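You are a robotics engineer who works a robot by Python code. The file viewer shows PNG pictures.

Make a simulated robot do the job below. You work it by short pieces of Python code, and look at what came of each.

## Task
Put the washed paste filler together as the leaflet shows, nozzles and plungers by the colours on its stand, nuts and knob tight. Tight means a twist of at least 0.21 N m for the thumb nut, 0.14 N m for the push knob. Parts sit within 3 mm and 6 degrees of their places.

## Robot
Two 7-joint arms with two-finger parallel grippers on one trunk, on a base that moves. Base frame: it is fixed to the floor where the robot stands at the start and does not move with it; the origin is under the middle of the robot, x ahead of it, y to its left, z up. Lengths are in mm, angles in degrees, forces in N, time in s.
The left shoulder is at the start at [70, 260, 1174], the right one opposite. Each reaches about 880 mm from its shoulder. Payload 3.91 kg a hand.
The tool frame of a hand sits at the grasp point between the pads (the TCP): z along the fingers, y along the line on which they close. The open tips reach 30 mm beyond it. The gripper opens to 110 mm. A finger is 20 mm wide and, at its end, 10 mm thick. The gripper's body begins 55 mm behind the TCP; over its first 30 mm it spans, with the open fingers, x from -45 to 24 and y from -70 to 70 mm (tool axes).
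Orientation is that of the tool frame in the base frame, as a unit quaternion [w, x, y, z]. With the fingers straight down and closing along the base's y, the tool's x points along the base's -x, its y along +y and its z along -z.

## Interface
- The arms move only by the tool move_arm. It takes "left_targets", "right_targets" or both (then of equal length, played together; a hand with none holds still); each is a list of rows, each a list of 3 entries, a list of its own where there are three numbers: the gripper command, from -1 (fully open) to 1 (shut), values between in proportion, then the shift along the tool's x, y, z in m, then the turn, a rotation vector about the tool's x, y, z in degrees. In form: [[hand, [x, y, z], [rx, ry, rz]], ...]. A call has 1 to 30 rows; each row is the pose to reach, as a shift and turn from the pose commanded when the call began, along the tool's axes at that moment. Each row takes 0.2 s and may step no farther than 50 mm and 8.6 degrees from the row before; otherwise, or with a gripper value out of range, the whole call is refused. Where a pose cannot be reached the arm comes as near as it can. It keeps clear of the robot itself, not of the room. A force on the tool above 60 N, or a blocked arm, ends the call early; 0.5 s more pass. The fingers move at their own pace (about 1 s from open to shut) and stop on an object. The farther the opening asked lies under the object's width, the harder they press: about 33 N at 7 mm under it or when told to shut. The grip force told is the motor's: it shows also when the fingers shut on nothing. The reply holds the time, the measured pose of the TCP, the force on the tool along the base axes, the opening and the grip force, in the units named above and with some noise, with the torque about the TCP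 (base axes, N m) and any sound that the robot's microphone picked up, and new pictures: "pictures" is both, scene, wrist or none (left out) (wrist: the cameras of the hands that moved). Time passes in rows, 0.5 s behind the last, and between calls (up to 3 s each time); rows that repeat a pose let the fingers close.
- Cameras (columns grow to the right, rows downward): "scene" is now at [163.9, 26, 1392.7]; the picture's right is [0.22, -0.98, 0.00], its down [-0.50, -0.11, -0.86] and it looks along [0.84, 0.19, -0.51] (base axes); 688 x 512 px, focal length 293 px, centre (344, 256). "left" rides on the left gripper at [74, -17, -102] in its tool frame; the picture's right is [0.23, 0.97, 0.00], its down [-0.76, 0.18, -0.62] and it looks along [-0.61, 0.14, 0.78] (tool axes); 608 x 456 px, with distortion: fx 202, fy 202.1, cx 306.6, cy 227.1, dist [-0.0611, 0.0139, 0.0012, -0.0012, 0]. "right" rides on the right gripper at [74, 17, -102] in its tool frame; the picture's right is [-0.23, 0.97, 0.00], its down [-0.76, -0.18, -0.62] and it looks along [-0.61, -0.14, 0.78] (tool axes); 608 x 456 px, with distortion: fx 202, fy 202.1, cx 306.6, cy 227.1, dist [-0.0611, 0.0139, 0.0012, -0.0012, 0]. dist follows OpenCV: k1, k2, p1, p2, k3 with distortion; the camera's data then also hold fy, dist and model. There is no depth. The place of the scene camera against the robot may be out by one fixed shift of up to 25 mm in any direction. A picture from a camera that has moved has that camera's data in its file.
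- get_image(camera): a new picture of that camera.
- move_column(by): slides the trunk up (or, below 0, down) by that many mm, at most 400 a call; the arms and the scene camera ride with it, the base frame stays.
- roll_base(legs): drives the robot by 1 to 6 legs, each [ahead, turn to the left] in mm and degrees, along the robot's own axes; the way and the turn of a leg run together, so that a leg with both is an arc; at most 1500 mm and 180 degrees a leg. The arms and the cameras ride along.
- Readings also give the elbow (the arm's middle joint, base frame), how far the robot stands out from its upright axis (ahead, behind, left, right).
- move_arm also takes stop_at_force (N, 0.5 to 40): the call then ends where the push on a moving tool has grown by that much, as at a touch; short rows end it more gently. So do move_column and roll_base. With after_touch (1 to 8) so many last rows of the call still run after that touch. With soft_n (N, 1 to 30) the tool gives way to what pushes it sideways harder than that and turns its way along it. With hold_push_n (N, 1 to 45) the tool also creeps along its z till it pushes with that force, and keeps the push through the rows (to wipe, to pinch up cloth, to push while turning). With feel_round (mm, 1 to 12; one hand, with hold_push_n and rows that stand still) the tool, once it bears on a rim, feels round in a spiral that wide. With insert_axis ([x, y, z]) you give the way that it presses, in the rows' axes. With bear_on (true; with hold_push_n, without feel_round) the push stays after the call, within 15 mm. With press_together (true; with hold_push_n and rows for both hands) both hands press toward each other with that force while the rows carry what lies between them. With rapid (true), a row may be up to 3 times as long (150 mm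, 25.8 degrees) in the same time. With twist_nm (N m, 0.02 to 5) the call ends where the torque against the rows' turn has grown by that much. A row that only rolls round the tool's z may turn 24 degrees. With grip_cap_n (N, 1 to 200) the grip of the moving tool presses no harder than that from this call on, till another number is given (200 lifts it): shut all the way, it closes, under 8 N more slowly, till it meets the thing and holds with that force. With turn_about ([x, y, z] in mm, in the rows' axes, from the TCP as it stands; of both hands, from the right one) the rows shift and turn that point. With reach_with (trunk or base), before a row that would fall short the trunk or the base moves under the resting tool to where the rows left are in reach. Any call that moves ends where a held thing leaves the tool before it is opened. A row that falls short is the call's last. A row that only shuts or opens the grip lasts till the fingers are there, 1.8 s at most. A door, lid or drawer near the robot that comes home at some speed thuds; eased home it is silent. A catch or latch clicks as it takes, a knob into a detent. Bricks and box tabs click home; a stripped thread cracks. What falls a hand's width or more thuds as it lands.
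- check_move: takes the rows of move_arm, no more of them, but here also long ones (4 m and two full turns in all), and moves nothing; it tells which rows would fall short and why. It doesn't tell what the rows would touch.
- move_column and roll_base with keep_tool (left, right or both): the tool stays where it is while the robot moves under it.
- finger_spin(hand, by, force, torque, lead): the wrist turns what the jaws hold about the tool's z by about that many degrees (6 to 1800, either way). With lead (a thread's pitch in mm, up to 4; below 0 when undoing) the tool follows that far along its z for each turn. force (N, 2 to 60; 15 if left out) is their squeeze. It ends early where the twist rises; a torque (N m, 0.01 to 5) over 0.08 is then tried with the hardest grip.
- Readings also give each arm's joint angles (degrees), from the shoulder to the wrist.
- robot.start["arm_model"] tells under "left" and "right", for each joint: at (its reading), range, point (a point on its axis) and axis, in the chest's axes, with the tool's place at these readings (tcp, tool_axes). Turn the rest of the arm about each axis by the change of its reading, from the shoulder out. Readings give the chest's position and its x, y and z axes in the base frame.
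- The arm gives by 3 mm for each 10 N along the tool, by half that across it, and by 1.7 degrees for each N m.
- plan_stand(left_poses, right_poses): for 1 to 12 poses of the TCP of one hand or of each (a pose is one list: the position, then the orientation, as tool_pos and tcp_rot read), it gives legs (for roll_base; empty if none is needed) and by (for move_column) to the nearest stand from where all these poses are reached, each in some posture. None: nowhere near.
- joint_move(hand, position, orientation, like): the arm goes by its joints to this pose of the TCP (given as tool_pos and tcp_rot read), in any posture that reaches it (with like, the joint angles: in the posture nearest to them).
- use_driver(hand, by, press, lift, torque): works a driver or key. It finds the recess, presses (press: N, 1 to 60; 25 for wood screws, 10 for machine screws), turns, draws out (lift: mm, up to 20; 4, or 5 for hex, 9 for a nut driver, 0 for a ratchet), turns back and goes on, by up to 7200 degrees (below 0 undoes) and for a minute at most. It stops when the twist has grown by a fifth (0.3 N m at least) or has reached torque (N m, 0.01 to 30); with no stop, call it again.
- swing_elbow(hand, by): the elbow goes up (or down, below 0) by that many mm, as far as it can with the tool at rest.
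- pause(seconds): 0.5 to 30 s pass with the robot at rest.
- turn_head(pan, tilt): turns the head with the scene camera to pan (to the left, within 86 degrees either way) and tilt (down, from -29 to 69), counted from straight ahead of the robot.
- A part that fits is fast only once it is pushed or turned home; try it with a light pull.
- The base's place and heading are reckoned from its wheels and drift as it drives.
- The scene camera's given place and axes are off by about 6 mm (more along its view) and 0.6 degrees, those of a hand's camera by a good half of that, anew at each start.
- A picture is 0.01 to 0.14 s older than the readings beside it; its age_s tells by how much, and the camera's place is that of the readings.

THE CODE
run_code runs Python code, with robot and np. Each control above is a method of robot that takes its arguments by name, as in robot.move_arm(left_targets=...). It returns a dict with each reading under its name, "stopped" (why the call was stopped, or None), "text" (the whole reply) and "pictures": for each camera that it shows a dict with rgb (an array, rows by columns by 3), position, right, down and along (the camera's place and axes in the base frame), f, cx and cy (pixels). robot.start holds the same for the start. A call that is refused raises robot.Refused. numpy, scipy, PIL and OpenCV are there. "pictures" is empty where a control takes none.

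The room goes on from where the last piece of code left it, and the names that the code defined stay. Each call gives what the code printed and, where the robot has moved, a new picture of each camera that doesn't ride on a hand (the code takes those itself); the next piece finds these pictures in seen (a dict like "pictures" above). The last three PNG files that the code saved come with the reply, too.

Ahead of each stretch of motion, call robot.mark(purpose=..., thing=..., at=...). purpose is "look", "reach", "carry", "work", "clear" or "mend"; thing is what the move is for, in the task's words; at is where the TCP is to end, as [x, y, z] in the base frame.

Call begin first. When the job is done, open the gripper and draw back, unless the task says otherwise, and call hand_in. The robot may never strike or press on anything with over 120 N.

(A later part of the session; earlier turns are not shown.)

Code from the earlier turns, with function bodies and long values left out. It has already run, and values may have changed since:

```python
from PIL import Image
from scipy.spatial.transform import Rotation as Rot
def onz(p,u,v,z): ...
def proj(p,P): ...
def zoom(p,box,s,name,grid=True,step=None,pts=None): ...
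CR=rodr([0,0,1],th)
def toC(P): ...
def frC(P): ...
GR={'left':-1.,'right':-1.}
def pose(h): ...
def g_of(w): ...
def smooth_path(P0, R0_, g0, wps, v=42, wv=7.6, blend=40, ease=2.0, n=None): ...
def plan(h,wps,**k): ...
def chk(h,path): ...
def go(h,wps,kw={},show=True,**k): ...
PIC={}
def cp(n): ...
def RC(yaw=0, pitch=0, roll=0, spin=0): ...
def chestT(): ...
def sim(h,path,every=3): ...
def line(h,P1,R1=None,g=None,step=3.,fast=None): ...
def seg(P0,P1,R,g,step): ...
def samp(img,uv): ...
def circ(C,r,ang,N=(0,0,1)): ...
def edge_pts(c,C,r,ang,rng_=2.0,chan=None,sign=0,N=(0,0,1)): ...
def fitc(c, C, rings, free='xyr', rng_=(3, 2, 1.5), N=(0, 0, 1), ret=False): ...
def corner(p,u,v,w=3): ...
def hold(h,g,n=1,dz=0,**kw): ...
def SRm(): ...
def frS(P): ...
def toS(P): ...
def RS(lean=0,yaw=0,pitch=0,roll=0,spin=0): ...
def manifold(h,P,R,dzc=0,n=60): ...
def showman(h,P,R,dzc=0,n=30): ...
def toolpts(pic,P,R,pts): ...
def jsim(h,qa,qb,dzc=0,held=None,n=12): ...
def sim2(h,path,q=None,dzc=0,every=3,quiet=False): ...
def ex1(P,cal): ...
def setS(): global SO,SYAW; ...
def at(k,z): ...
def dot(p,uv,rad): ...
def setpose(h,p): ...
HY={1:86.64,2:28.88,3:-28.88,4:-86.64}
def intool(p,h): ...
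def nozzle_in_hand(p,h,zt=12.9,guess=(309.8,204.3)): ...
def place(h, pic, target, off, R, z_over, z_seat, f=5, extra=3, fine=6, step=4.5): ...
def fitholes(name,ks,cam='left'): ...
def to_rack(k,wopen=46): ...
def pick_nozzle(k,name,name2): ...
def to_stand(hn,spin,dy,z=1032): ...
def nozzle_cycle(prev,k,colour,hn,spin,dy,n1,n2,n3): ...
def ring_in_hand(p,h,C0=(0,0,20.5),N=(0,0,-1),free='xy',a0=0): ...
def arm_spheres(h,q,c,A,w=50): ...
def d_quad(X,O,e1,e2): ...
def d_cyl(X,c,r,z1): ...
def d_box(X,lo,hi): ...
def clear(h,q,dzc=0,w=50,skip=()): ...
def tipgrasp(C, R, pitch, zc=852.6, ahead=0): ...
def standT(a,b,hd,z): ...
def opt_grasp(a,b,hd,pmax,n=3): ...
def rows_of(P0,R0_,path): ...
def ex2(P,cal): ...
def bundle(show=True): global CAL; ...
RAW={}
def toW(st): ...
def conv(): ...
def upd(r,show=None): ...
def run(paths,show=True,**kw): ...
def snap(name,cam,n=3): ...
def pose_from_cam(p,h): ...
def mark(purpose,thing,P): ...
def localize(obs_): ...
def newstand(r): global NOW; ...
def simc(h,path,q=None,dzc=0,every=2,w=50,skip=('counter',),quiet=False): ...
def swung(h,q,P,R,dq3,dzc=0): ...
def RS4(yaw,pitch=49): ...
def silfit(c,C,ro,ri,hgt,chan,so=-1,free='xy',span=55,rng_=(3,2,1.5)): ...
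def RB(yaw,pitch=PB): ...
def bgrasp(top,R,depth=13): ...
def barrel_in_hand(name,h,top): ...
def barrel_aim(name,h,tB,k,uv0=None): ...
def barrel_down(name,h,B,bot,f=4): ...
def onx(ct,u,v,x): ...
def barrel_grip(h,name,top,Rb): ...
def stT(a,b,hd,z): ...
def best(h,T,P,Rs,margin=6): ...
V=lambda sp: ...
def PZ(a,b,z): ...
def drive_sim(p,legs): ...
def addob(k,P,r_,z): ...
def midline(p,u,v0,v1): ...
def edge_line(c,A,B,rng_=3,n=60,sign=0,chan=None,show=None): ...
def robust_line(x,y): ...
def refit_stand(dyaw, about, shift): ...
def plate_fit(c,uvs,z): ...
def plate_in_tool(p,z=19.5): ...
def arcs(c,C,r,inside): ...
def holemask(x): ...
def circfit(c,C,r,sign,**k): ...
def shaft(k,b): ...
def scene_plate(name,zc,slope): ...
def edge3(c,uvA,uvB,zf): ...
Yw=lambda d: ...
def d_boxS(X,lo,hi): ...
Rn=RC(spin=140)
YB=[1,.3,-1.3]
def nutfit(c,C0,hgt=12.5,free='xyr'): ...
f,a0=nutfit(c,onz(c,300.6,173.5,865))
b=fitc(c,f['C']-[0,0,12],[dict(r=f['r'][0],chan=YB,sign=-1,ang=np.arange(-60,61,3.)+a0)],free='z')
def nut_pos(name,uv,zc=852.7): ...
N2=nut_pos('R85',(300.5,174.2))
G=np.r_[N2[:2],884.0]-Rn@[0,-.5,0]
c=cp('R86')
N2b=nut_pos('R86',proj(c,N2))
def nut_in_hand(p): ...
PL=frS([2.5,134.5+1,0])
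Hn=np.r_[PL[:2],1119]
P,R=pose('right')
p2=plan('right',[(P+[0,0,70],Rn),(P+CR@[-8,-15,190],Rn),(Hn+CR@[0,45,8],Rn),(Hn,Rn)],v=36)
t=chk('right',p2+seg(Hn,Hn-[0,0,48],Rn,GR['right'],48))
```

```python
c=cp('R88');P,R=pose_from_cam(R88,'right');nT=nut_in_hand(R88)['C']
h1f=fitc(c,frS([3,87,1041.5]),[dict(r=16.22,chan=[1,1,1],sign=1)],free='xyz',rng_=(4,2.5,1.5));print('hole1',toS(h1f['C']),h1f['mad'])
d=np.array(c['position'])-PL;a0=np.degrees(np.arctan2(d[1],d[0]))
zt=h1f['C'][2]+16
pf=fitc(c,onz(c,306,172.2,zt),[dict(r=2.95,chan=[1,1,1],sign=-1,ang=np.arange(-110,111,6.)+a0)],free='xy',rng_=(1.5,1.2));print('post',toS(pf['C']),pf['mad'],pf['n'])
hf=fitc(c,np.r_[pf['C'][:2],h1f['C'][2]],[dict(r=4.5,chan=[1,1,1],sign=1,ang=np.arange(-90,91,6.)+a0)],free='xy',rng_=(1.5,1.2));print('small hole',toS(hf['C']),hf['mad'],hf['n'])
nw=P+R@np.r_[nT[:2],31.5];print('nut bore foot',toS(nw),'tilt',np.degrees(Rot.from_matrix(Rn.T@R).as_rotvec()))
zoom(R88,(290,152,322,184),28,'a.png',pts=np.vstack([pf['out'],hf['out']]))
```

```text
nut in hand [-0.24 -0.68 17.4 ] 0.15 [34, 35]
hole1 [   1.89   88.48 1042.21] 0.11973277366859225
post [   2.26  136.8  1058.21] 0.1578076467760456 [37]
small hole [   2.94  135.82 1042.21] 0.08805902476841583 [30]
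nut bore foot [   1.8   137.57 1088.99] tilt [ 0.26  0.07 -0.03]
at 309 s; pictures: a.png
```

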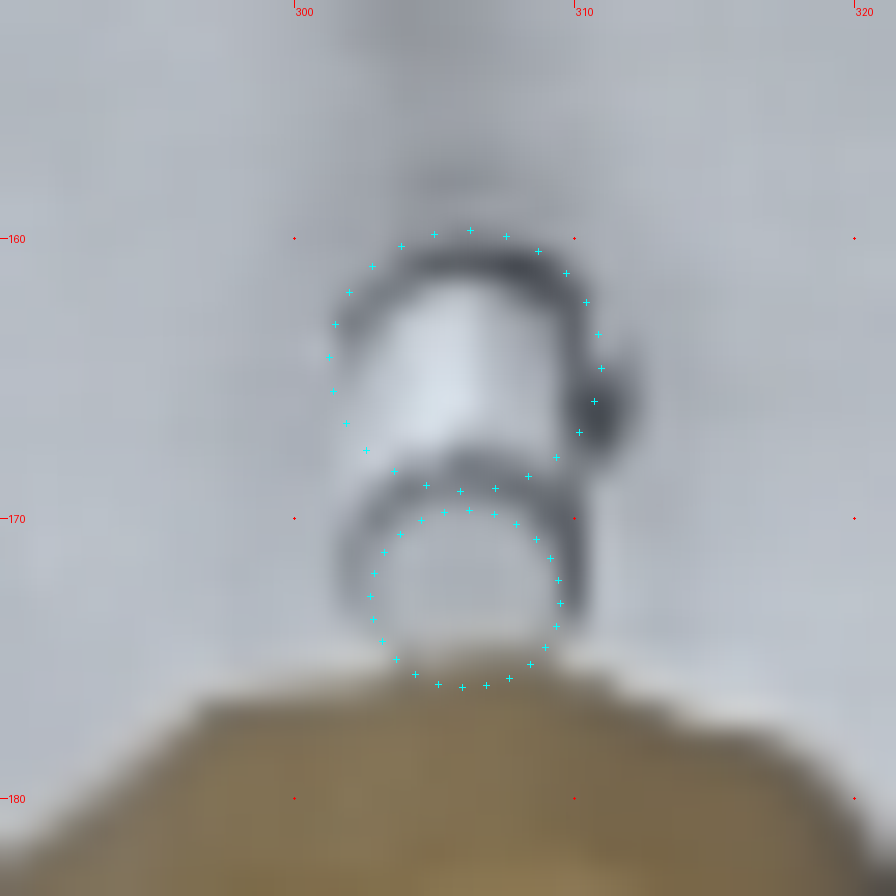

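```python
P,R=setpose('right',R88);tgt=frS([2.4,136.55,0]);A=P+np.r_[(tgt-nw)[:2],0];g=GR['right']
z0=1058.2+31.5
pl=seg(P,np.r_[A[:2],z0+14],R,g,4.5)+seg(np.r_[A[:2],z0+14],np.r_[A[:2],z0+3],R,g,3.7)+seg(np.r_[A[:2],z0+3],np.r_[A[:2],z0-12],R,g,1.25)
r=run({'right':pl},stop_at_force=4)
snap('R89','right');P,R=pose_from_cam(R89,'right');print(toS(P),z0);nut_in_hand(R89);zoom(R89,(250,140,370,240),8,'a.png')
```

```text
right C [ 224.  -664.3 1076.9] F [-1.1, 0.1, -0.3] T [-0.02, 0.04, 0.0] w 28.4 g 17.4 q [98, 16, -115, 99, -66, 4, 49] elb [ 217. -884. 1436.]
  t 314.2 stopped: stopped in row 19 (right hand): the force on the tool changed by as much as was asked; the commanded pose now lies on the row's line, as far along as  ['stops so far: 1']
[   1.53  135.2  1078.53] 1089.7
nut in hand [-0.3  -0.62 17.4 ] 0.19 [34, 41]
at 314 s; pictures: scene, a.png
```

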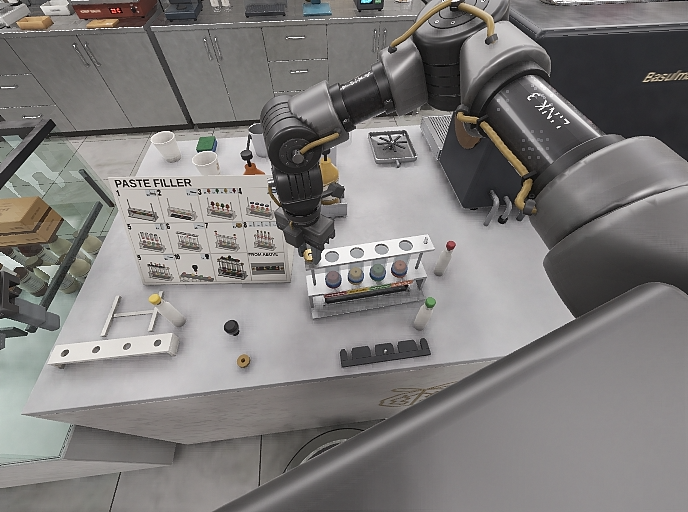

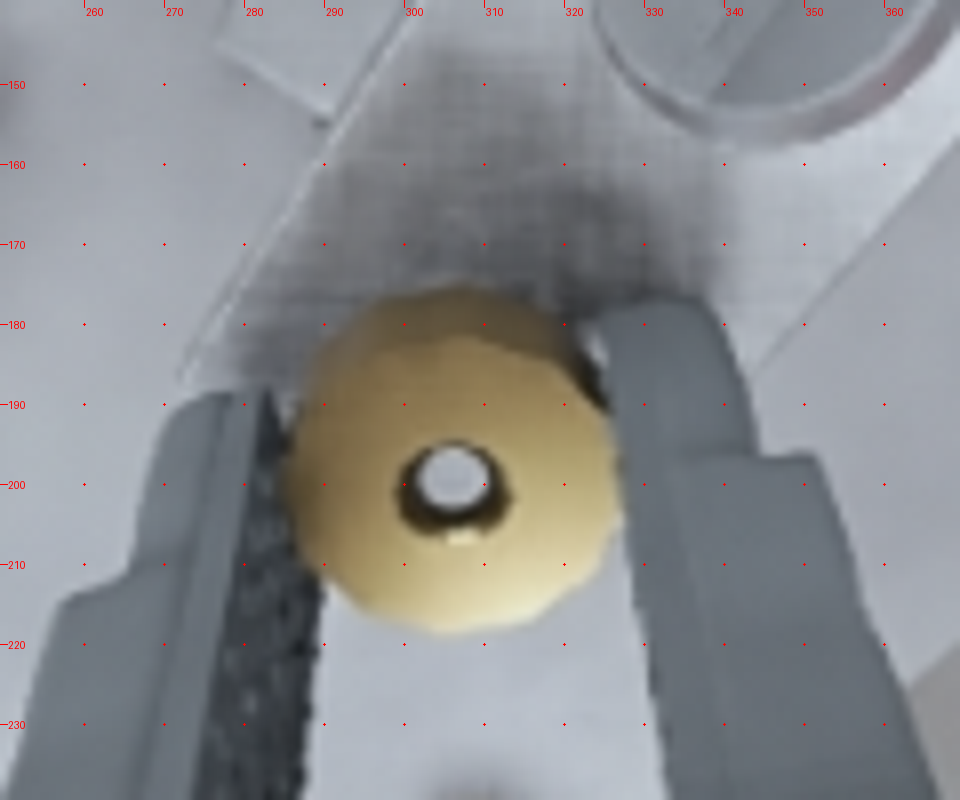

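```python
def plate_z(name,k=1):
    c=cp(name);f=fitc(c,frS([2,HY[k]+1.5,1042]),[dict(r=16.22,chan=[1,1,1],sign=1)],free='xyz',rng_=(4,2.5,1.5));P,R=pose_from_cam(PIC[name][0],'right');print('plate top in tool',(R.T@(f['C']-P)).round(2),round(f['mad'],2),f['n']);return f
f=plate_z('R89')
mark('work','thumb nut',pose('right')[0]-[0,0,4.5])
r=robot.finger_spin(hand='right',by=720,force=15,lead=1.25);r=upd(r,'right');print(r['text'][:700])
GR['right']=g_of(r['right_gripper_width'])
snap('R90','right');zoom(R90,(150,40,470,280),3.4,'a.png')
snap('S29','scene',6);zoom(S29,(290,215,450,300),7,'b.png')
```

```text
plate top in tool [33.25 34.79 34.97] 0.13 [90]
right C [ 224.3 -664.9 1074.7] F [-0.5, 0.3, 0.0] T [-0.06, 0.0, 0.01] w 44.3 g 0.1 q [87, 19, -96, 97, -84, -4, 45] elb [ 217. -892. 1372.]
  t 360.7 stopped: None ['stops so far: 1', 'fingers rolled: 720.0', 'strokes: 6']
clock: 360.7
left_tool_pos: [559.0, 245.8, 1233.2]
left_tcp_rot: [-0.022, 0.961, 0.264, 0.082]
left_contact_force: [0.1, 0.0, 0.0]
left_mean force: [0.07, 0.17, -0.31]
left_wrist_torque: [0.0, 0.0, 0.0]
left_gripper_width: 51.6
left_grip_force: 0.1
left_joint angles: [126.6, 41.7, -118.5, 135.0, -69.3, 7.1, 0.6]
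left_elbow: [358.7, 378.3, 1563.9]
right_tool_pos: [833.7, -71.1, 1074.7]
right_tcp_rot: [0.0, 0.971, -0.238, 0.005]
right_contact_force: [-0.5, 0.3, 0.0]
right_mean force: [0.09, -0.14, 0.49]
right_wrist_torque: [-0.06, 0.0, 0.01]
right_gripper_width: 44.3
right_grip_force: 0.1
right_joint angles: [86.7, 18.8, -96.1, 96.6, -83.6, -4.5, 45.2]
right_elbow: [876.6, -294.1, 1372.0]
trun
at 361 s; pictures: scene, a.png, b.png
```

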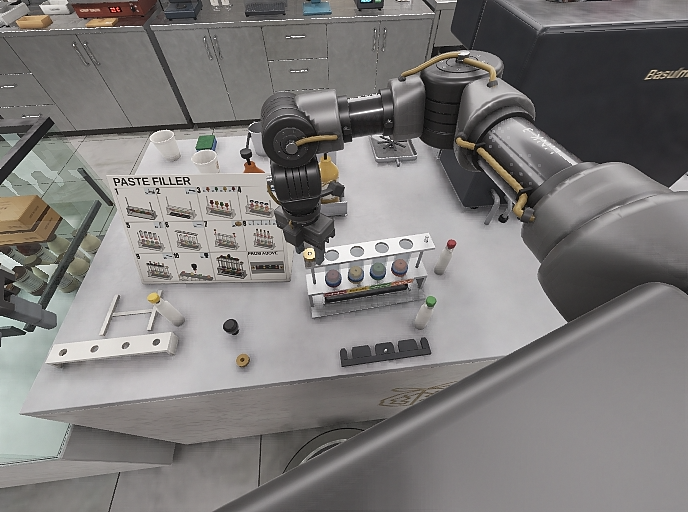

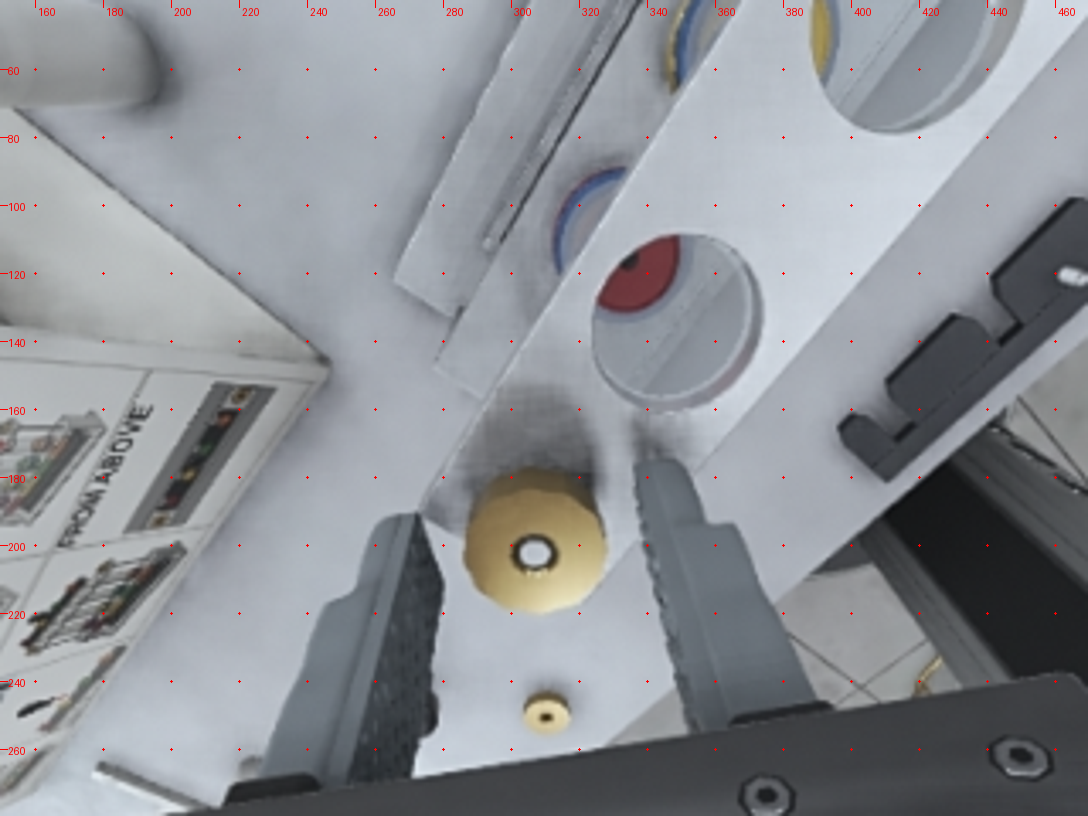

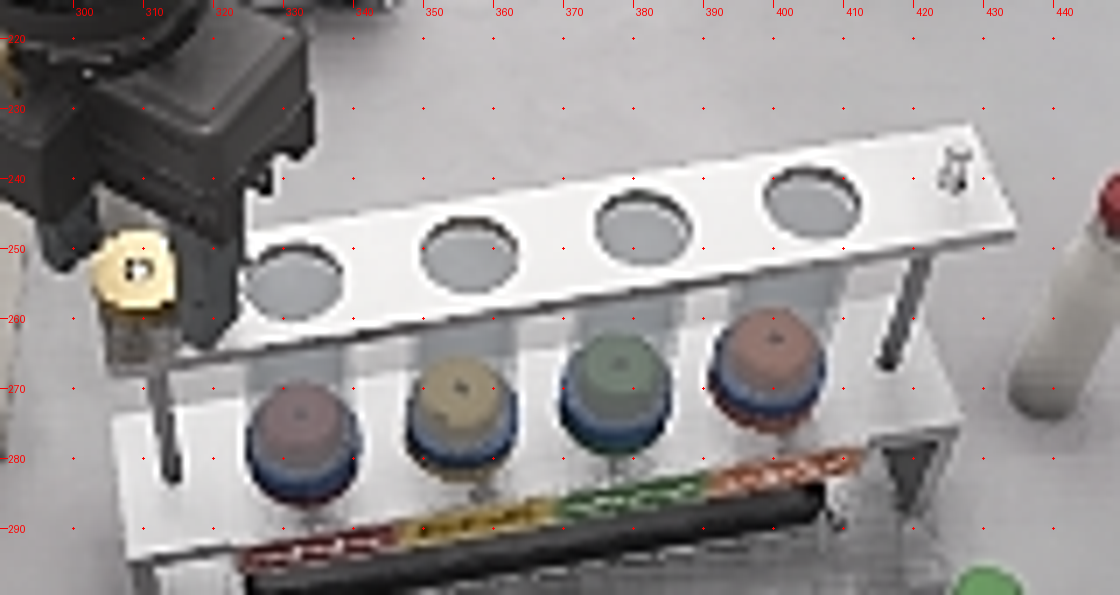

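```python
f=plate_z('R90');nut_in_hand(R90)
ct=intool(R90,'right');f2=fitc(ct,[0,0,17.4],[dict(r=14.6,chan=YB,sign=-1,ang=np.arange(100,261,3.)),dict(r=4.85,chan=[1,1,1],sign=1,ang=np.arange(-120,121,6.))],free='xyz',N=(0,0,-1),rng_=(2,1.5));print(f2['C'])
r=robot.finger_spin(hand='right',by=480,force=15,lead=1.25,torque=0.30);r=upd(r,'right');print(r['stopped'])
GR['right']=g_of(r['right_gripper_width'])
snap('R91','right');zoom(R91,(150,40,470,280),3.4,'a.png');f=plate_z('R91');nut_in_hand(R91)
snap('S30','scene',6);zoom(S30,(290,215,450,300),7,'b.png')
```

```text
plate top in tool [32.02 34.9  32.99] 0.12 [90]
nut in hand [-1.52 -0.39 17.4 ] 0.16 [34, 41]
[-0.12 -0.11 15.44]
right C [ 223.5 -664.9 1072.7] F [0.7, -0.5, -0.5] T [0.0, 0.02, 0.02] w 42.1 g 0.0 q [92, 18, -105, 98, -75, -1, -12] elb [ 219. -892. 1400.]
  t 397.1 stopped: None ['stops so far: 1', 'fingers rolled: 480.0', 'strokes: 5']
None
plate top in tool [-13.01  44.86  29.68] 0.08 [61]
nut in hand [-1.83 -0.74 17.4 ] 0.2 [34, 37]
at 397 s; pictures: scene, a.png, b.png
```

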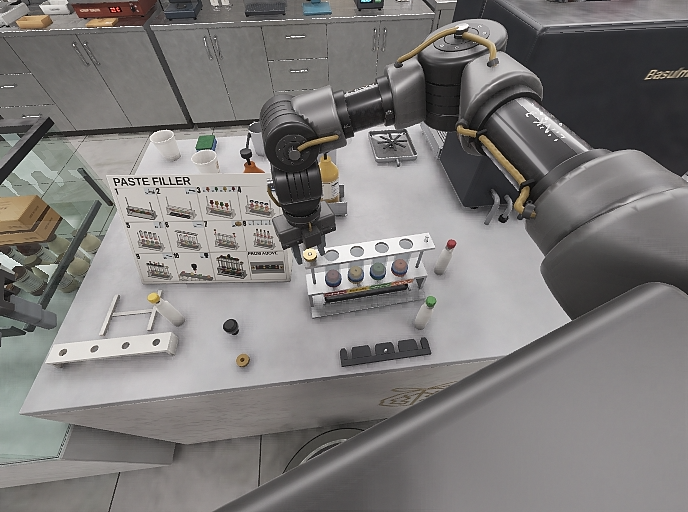

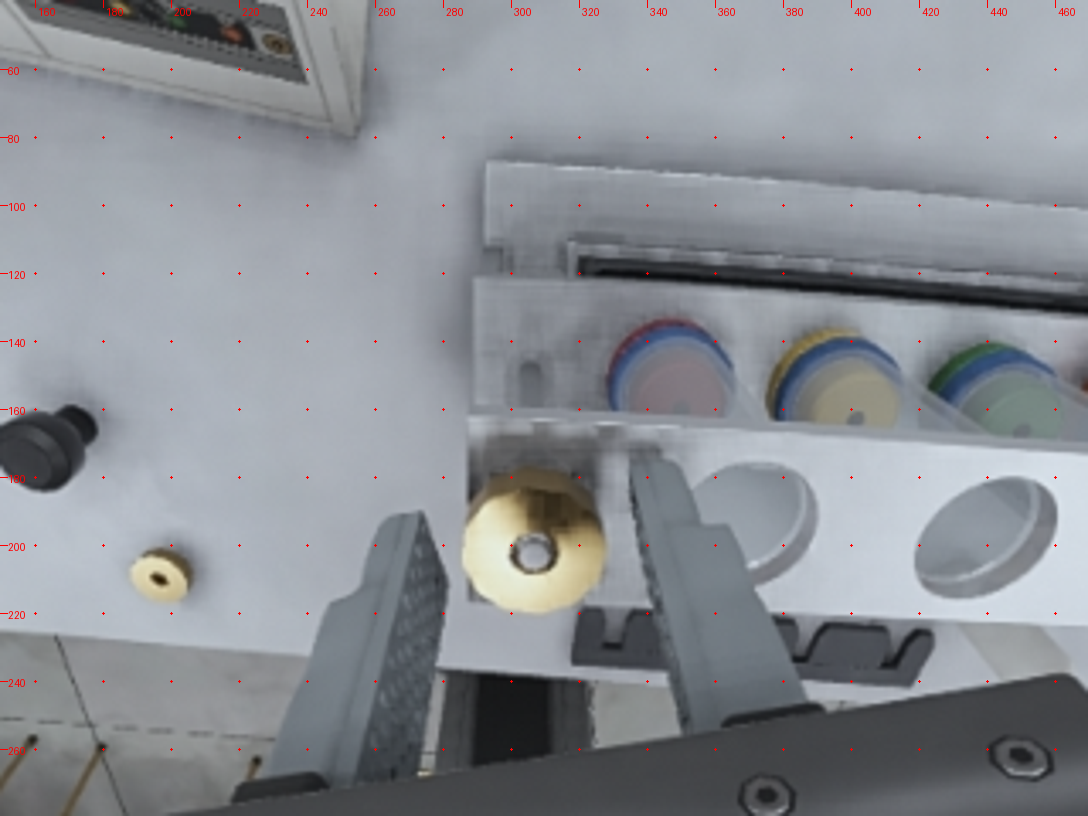

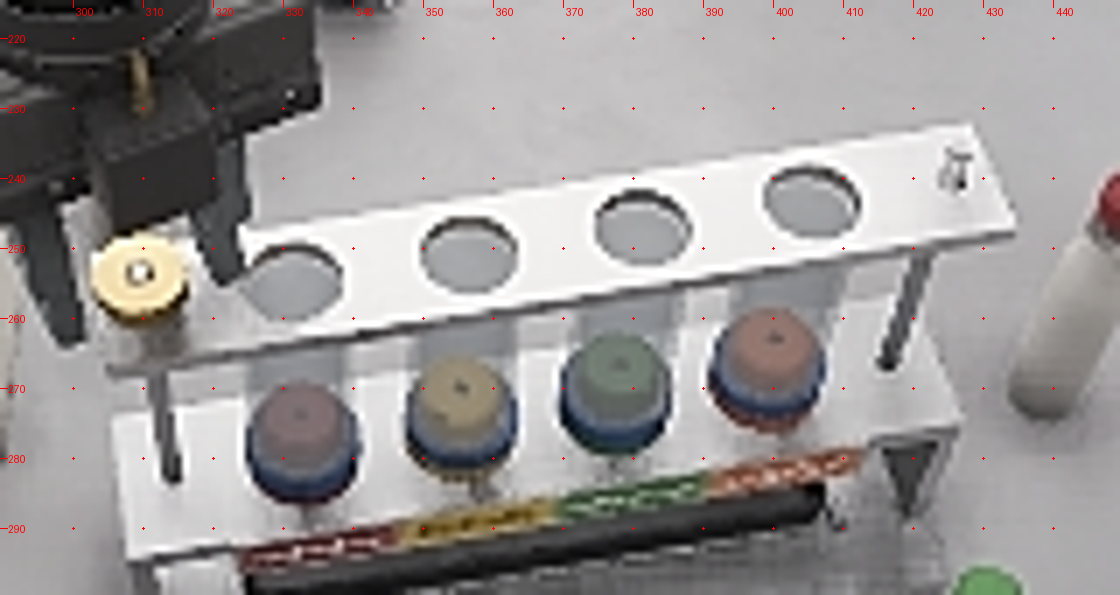

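```python
def nut_state(name,k=2):
    p=PIC[name][0];ct=intool(p,'right');c=cp(name);P,R=pose_from_cam(p,'right')
    f2=fitc(ct,[0,-.4,16],[dict(r=14.6,chan=YB,sign=-1,ang=np.arange(100,261,3.)),dict(r=4.85,chan=[1,1,1],sign=1,ang=np.arange(-120,121,6.))],free='xyz',N=(0,0,-1),rng_=(2.5,2,1.5))
    f=fitc(c,frS([2,HY[k]+1.5,1042]),[dict(r=16.22,chan=[1,1,1],sign=1)],free='xyz',rng_=(4,2.5,1.5))
    print(name,'nut top in tool',f2['C'].round(2),round(f2['mad'],2),'world',toS(P+R@f2['C']).round(1),'plate',toS(f['C']).round(1),round(f['mad'],2),f['n'],'TCP',P[2].round(1))
    return f2['C'],(P+R@f2['C'])[2]-f['C'][2]
for n,k in (('R89',1),('R90',1),('R91',2)): print(nut_state(n,k)[1])
ims=[zoom(p,(280,170,335,225),7,None,grid=False) for p in (R89,R90,R91)]
W_=Image.new('RGB',(1155,385));[W_.paste(im,(385*k,0)) for k,im in enumerate(ims)];W_.save('a.png')
snap('L80','left',8);zoom(L80,(500,130,608,230),9,'c.png',grid=False)
```

```text
R89 nut top in tool [ 1.93 -0.16 14.43] 0.18 world [   3.1  134.  1064.1] plate [   1.6   87.2 1043.4] 0.13 [90] TCP 1078.5
20.69841982585831
R90 nut top in tool [-0.11 -0.11 15.42] 0.11 world [   3.3  135.7 1060.4] plate [   2.3   88.1 1043.1] 0.12 [90] TCP 1075.9
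17.372138394947797
R91 nut top in tool [ 0.44 -0.26 14.42] 0.17 world [   3.1  136.3 1058. ] plate [   1.6   31.4 1041.8] 0.06 [90] TCP 1072.4
16.215047181855425
at 397 s; pictures: a.png, c.png
```

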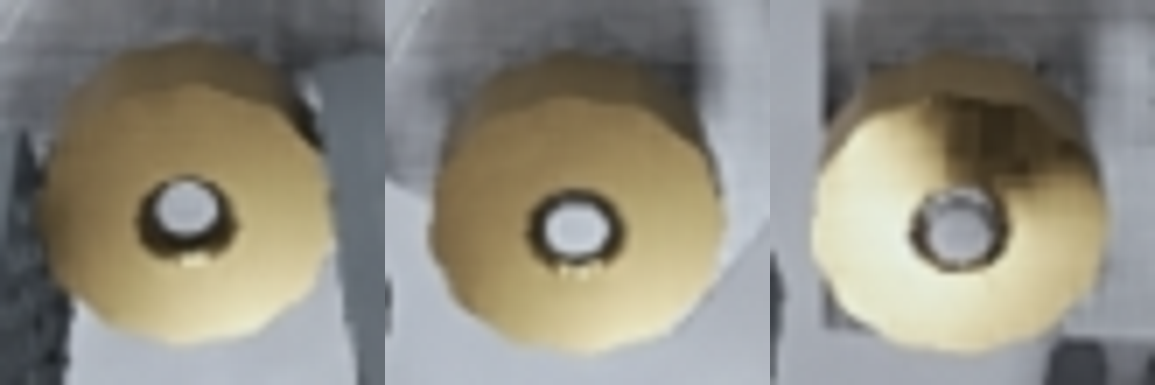

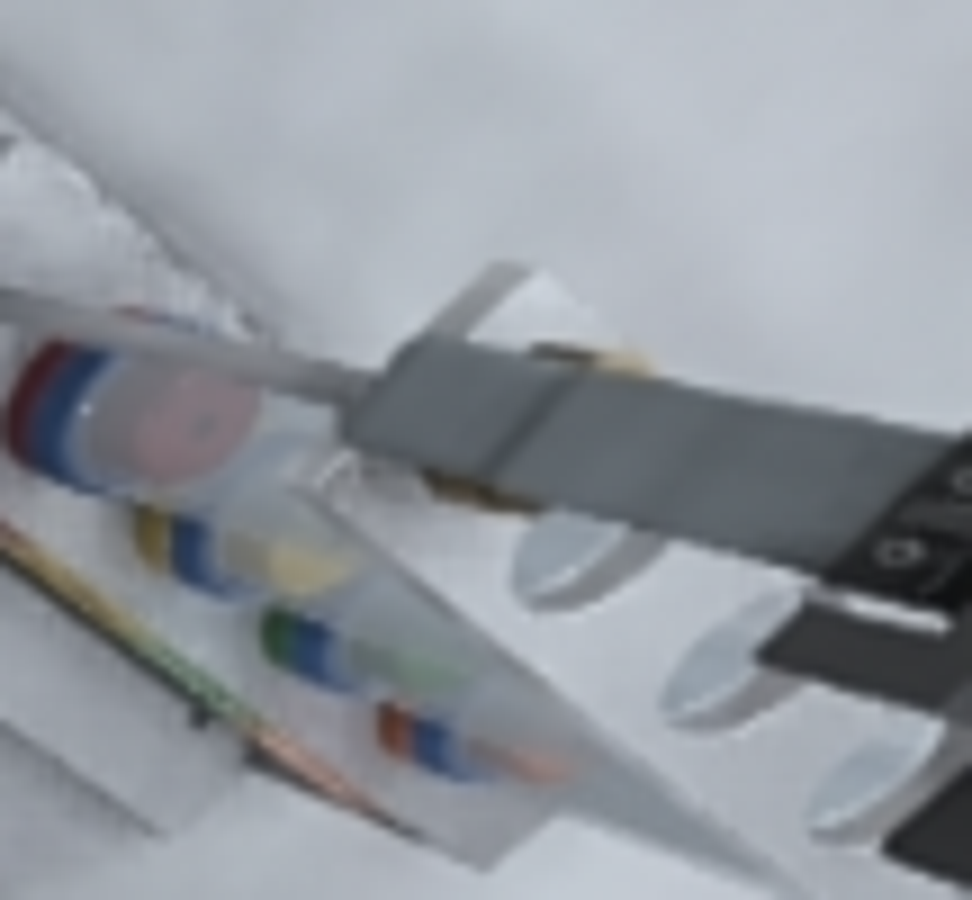

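```python
P,R=pose('right');r=run({'right':[(P+[0,0,2.2],R,GR['right'])]},show=False)
r=robot.finger_spin(hand='right',by=600,force=15,lead=1.25,torque=0.30);r=upd(r,'right');print(r['stopped'])
GR['right']=g_of(r['right_gripper_width'])
snap('R92','right');zoom(R92,(150,40,470,280),3.4,'a.png');print(nut_state('R92',2)[1])
snap('S31','scene',6);zoom(S31,(290,215,450,300),7,'b.png')
```

```text
right C [ 224.4 -664.  1072.4] F [0.0, 0.0, 0.5] T [0.02, -0.04, -0.01] w 42.1 g 0.1 q [88, 19, -96, 98, -84, -5, 47] elb [ 218. -894. 1368.]
  t 435.4 stopped: None ['stops so far: 1', 'fingers rolled: 600.0', 'strokes: 5']
None
R92 nut top in tool [ 1.73  0.02 14.43] 0.25 world [   3.7  133.8 1058.9] plate [   1.8   31.8 1045.6] 0.1 [73] TCP 1073.2
13.22928679249435
at 435 s; pictures: scene, a.png, b.png
```

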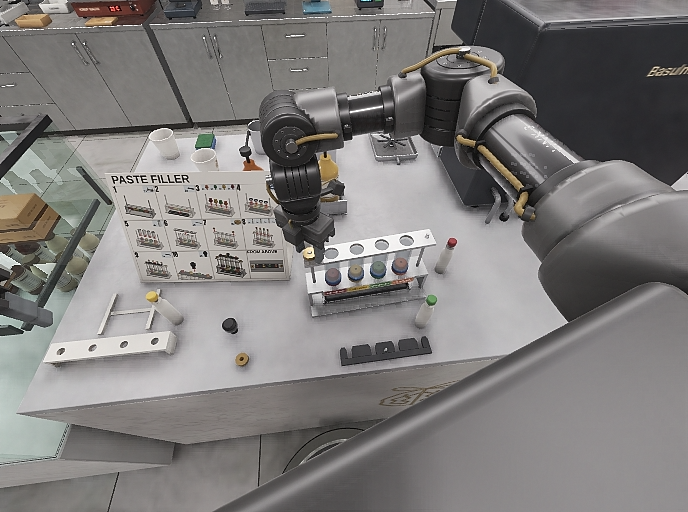

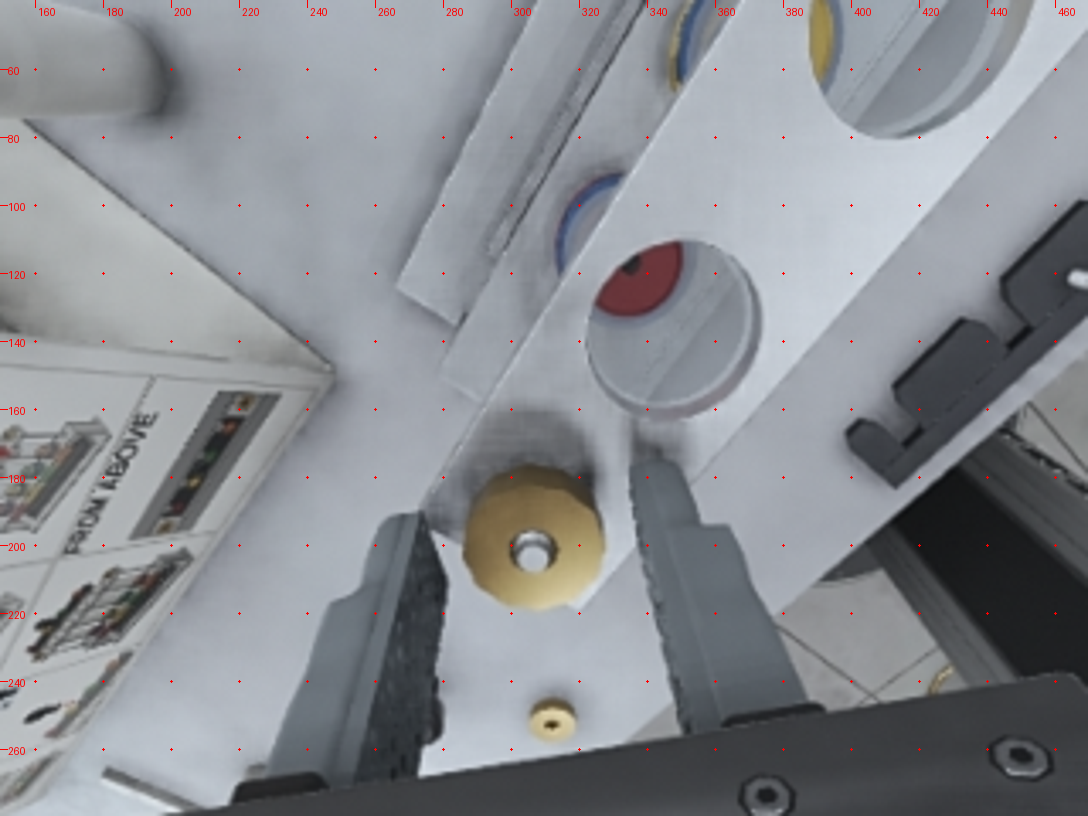

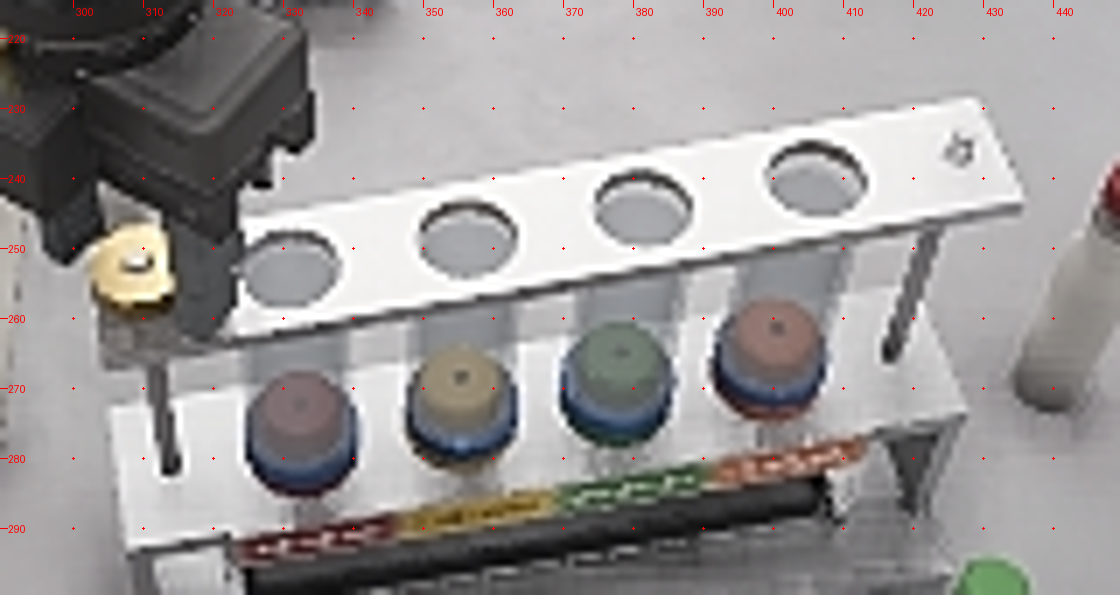

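```python
def plate_scene(name):
    s=cp(name);p=PIC[name][0];o=np.array(s['position']);out=[]
    for k in (2,3,4):
        d=onz(s,*dot(p,proj(s,frS([7,HY[k],962.3])),2.2),962.3)
        f=fitc(s,np.r_[d[:2],1044],[dict(r=16.25,chan=[1,1,1],sign=1)],free='z',rng_=(3,2,1.5,1.2));out.append(f['C'][2])
    print(name,'hole heights 2,3,4',np.round(out,1),'cam z',o[2].round(1));return out
for n in ('S29','S30','S31'): plate_scene(n)
for n in ('R90','R92'):
    c=cp(n);print(n,[fitc(c,frS([2,HY[k]+1.5,1043]),[dict(r=16.22,chan=[1,1,1],sign=1)],free='xyz',rng_=(4,2.5,1.5))['C'][2].round(1) for k in (1,2)])
print(RAW['chest position'],RAW['trunk travel left (down, up)'])
```

```text
S29 hole heights 2,3,4 [1040.6 1041.7 1041. ] cam z 1570.8
S30 hole heights 2,3,4 [1040.7 1042.1 1041.3] cam z 1570.8
S31 hole heights 2,3,4 [1042.2 1044.8 1046.8] cam z 1564.2
R90 [np.float64(1043.1), np.float64(1043.3)]
R92 [np.float64(1043.2), np.float64(1045.6)]
[323.1, -207.5, 1389.0] [-905.0, 35.0]
at 435 s; pictures: none, as the robot has not moved
```

```python
mark('mend','thumb nut',pose('right')[0])
r=robot.finger_spin(hand='right',by=-220,force=15,lead=-1.25);r=upd(r,'right');print(r['stopped'])
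GR['right']=g_of(r['right_gripper_width'])
snap('R93','right');zoom(R93,(150,40,470,280),3.4,'a.png');print(nut_state('R93',1)[1])
snap('S32','scene',6);zoom(S32,(290,215,450,300),7,'b.png');plate_scene('S32')
```

```text
right C [ 224.3 -663.5 1072.7] F [0.7, 0.1, -0.2] T [0.05, -0.01, -0.01] w 42.1 g 0.0 q [88, 19, -98, 98, -83, -4, 7] elb [ 218. -891. 1373.]
  t 456.8 stopped: None ['stops so far: 1', 'fingers rolled: -220.0', 'strokes: 3']
None
R93 nut top in tool [ 2.62  0.42 12.83] 0.18 world [   6.3  135.3 1060.7] plate [   4.2   88.6 1042.8] 0.09 [80] TCP 1073.4
17.814453957817477
S32 hole heights 2,3,4 [1041.9 1042.3 1041.1] cam z 1565.6
at 457 s; pictures: scene, a.png, b.png
```

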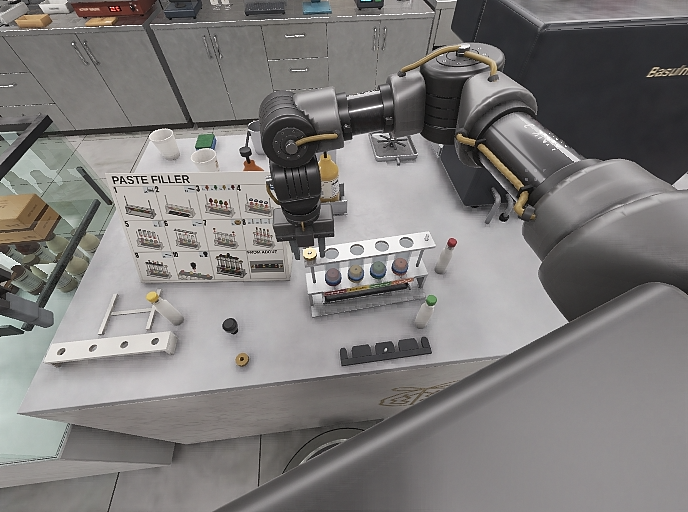

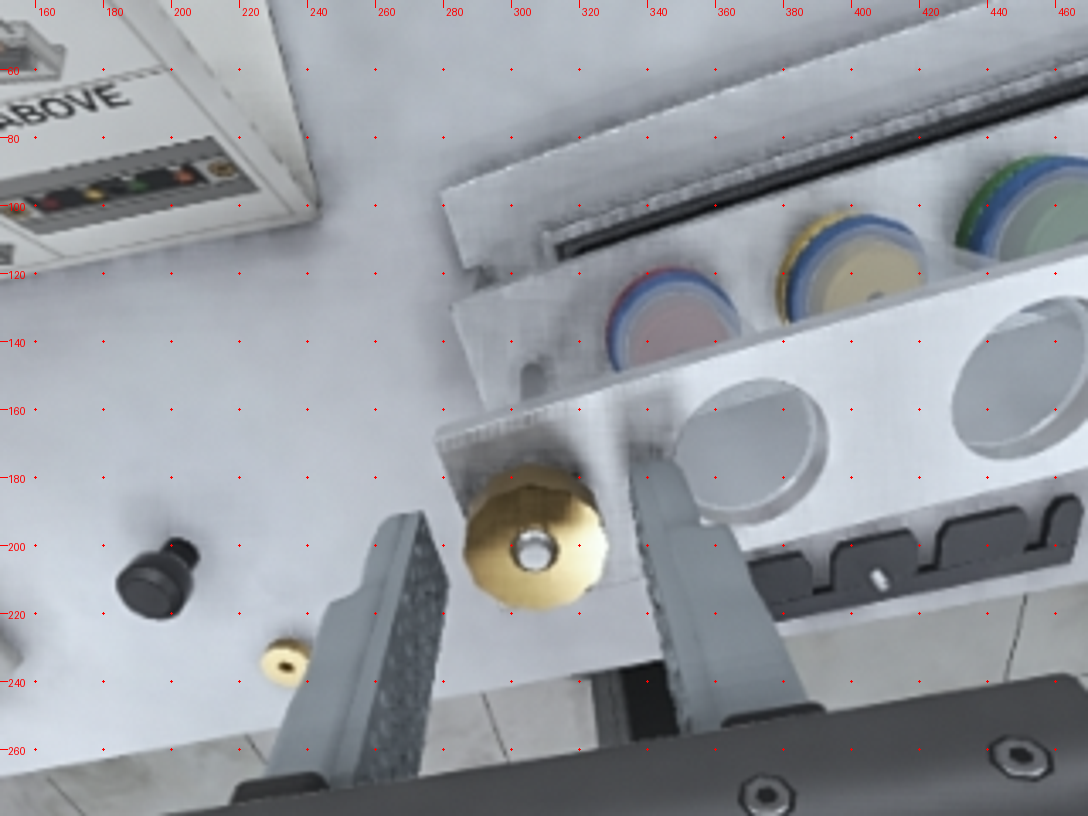

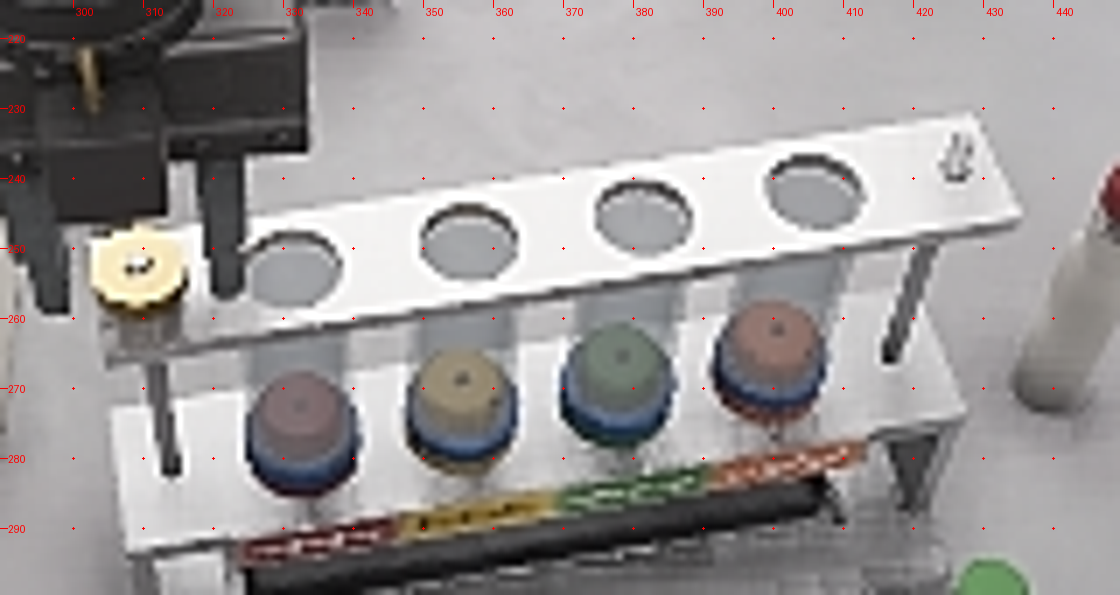

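```python
P,R=setpose('right',R93);g=GR['right']
c=cp('R93');n1=onz(c,*dot(R93,(233.7,235.6),3.2),866.8);print(toC(n1),(CR.T@R).round(2))
Rn=RC(spin=165);Hn=np.r_[n1[:2],925]
up=seg(P,P+[0,0,30],R,g,15)
p1=smooth_path(P+[0,0,30],R,g,[(P+CR@[-35,45,35],R),(Hn+CR@[12,-15,120],Rn,g_of(44)),(Hn,Rn)],v=40)
t=chk('right',up+p1+seg(Hn,Hn-[0,0,42],Rn,g_of(44),42));print(t,simc('right',p1+seg(Hn,Hn-[0,0,42],Rn,g_of(44),21),w=44,every=3))
if t.startswith('every'):
    mark('clear','thumb nut',P+[0,0,30]);r=run({'right':up},show=False)
    mark('reach','thumb nut',np.r_[n1[:2],883]);r=run({'right':p1})
    snap('R94','right');zoom(R94,(200,60,420,260),4.8,'a.png')
```

```text
[  72.45 -474.5   866.8 ] [[ 1.   -0.01  0.03]
 [-0.01 -1.   -0.  ]
 [ 0.03  0.   -1.  ]]
0 [ 218. -656. 1104.] err 0.0 [ 92.  18. -98. 100. -83.  -0.  10.] elb [ 218. -887. 1401.] [(25, 'postL', 'finger'), (37, 'plate', 'finger')]
3 [ 153. -574. 1086.] err 0.0 [ 90.   4. -98.  97. -83.  -2.  26.] elb [ 201. -799. 1386.] [(62, 'plate', 'finger'), (81, 'postL', 'finger')]
6 [  89. -495. 1036.] err 0.0 [  84.  -10. -100.   85.  -81.   -5.   37.] elb [ 159. -714. 1344.] [(122, 'knob', 'finger'), (148, 'plate', 'camera')]
9 [  73. -476.  935.] err 0.0 [  74.  -16. -109.   71.  -71.  -10.   29.] elb [ 125. -690. 1280.] [(46, 'knob', 'finger'), (129, 'plate', 'camera')]
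12 [  72. -475.  883.] err 0.0 [  68.  -18. -114.   62.  -66.  -11.   24.] elb [ 106. -684. 1248.] [(41, 'knob', 'finger'), (134, 'plate', 'camera')]
every row is in reach (array([  68.3 ,  -17.83, -113.61,   61.77,  -65.81,  -10.57,   23.69]), np.float64(0.0), (25, 'postL', 'finger'))
right C [  73.9 -473.8  924.1] F [0.6, 0.4, -0.2] T [-0.01, -0.02, -0.01] w 43.1 g 0.0 q [77, -18, -117, 71, -64, -4, 33] elb [ 122. -678. 1294.]
  t 460.2 stopped: None ['stops so far: 1']
at 460 s; pictures: scene, a.png
```

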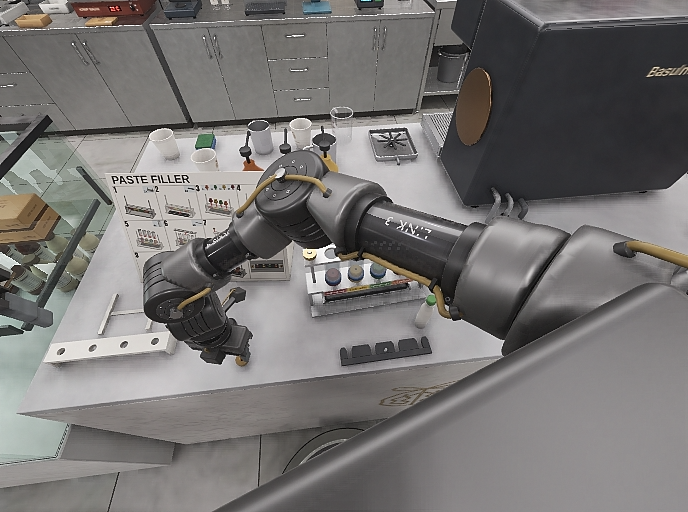

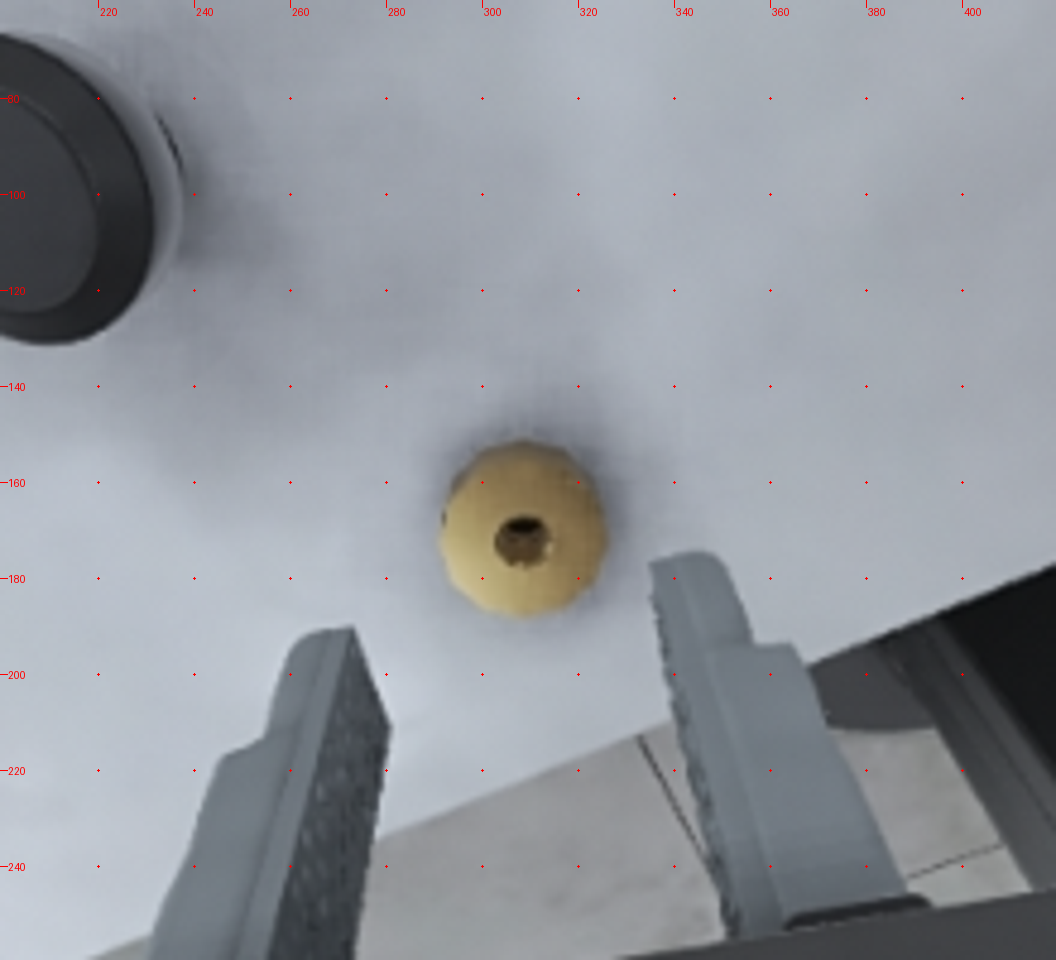

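```python
N1=nut_pos('R94',(308.5,172.2));N1=onz(cp('R94'),*proj(cp('R94'),N1),866.8)
P,R=setpose('right',R94);G=np.r_[N1[:2],884.8]-Rn@[0,-.5,0]
mark('reach','thumb nut',G)
r=go('right',[(G+[0,0,20],Rn),(G,Rn)],v=14,show=False)
snap('R95','right');c=cp('R95');P,R=pose_from_cam(R95,'right');f,a0=nutfit(c,N1);o_=R.T@(f['C']-P);print(o_,f['r'])
if abs(o_[0])>0.8:
    Pq,Rq=pose('right');r=run({'right':[(Pq+Rq[:,0]*o_[0],Rq,g_of(38))]},show=False)
r=run({'right':[(*pose('right'),g_of(20))]},grip_cap_n=20)
snap('R96','right');zoom(R96,(250,150,370,260),8,'a.png');nut_in_hand(R96)
PR=frS([3.0,-134.5+1,0]);Hn=np.r_[PR[:2],1120]
P,R=pose('right')
for dz in (0,32):
  for sp in (165,200):
    Rq=RC(spin=sp)
    p2=smooth_path(P,R,0,[(P+[0,0,70],Rn),(frC([130,-590,1085]),Rn),(Hn+CR@[-20,90,15],Rq),(Hn,Rq)],v=40)
    print(dz,sp,simc('right',p2+seg(Hn,Hn-[0,0,48],Rq,0,16),w=30,dzc=dz,quiet=True))
```

```text
top [  74.33 -475.94  867.  ] r [14.53  4.71] bore depth 14.3 [16]
[ 1.08 -0.36 17.32] [14.84  4.54]
right C [  75.2 -477.   884.4] F [-0.1, 0.6, -0.6] T [-0.04, 0.03, 0.01] w 29.3 g 18.6 q [69, -17, -114, 63, -65, -10, 24] elb [ 109. -684. 1254.]
  t 463.4 stopped: None ['stops so far: 1']
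nut in hand [-0.03 -0.28 17.4 ] 0.12 [34, 41]
0 165 (array([  92.35,   58.11, -105.17,  112.56,  -77.34,   -3.87,   -4.1 ]), np.float64(0.0), (4, 'postR', 'finger'))
0 200 (array([  92.6 ,   58.08, -105.55,  112.58,  -77.14,   -3.81,  -39.07]), np.float64(0.0), (5, 'plate', 'finger'))
32 165 (array([  89.02,   57.24, -107.38,  110.18,  -73.03,   -6.69,   -5.93]), np.float64(0.0), (4, 'postR', 'finger'))
32 200 (array([  90.58,   56.96, -109.81,  110.31,  -71.7 ,   -6.3 ,  -40.67]), np.float64(0.0), (5, 'plate', 'finger'))
at 463 s; pictures: scene, a.png
```

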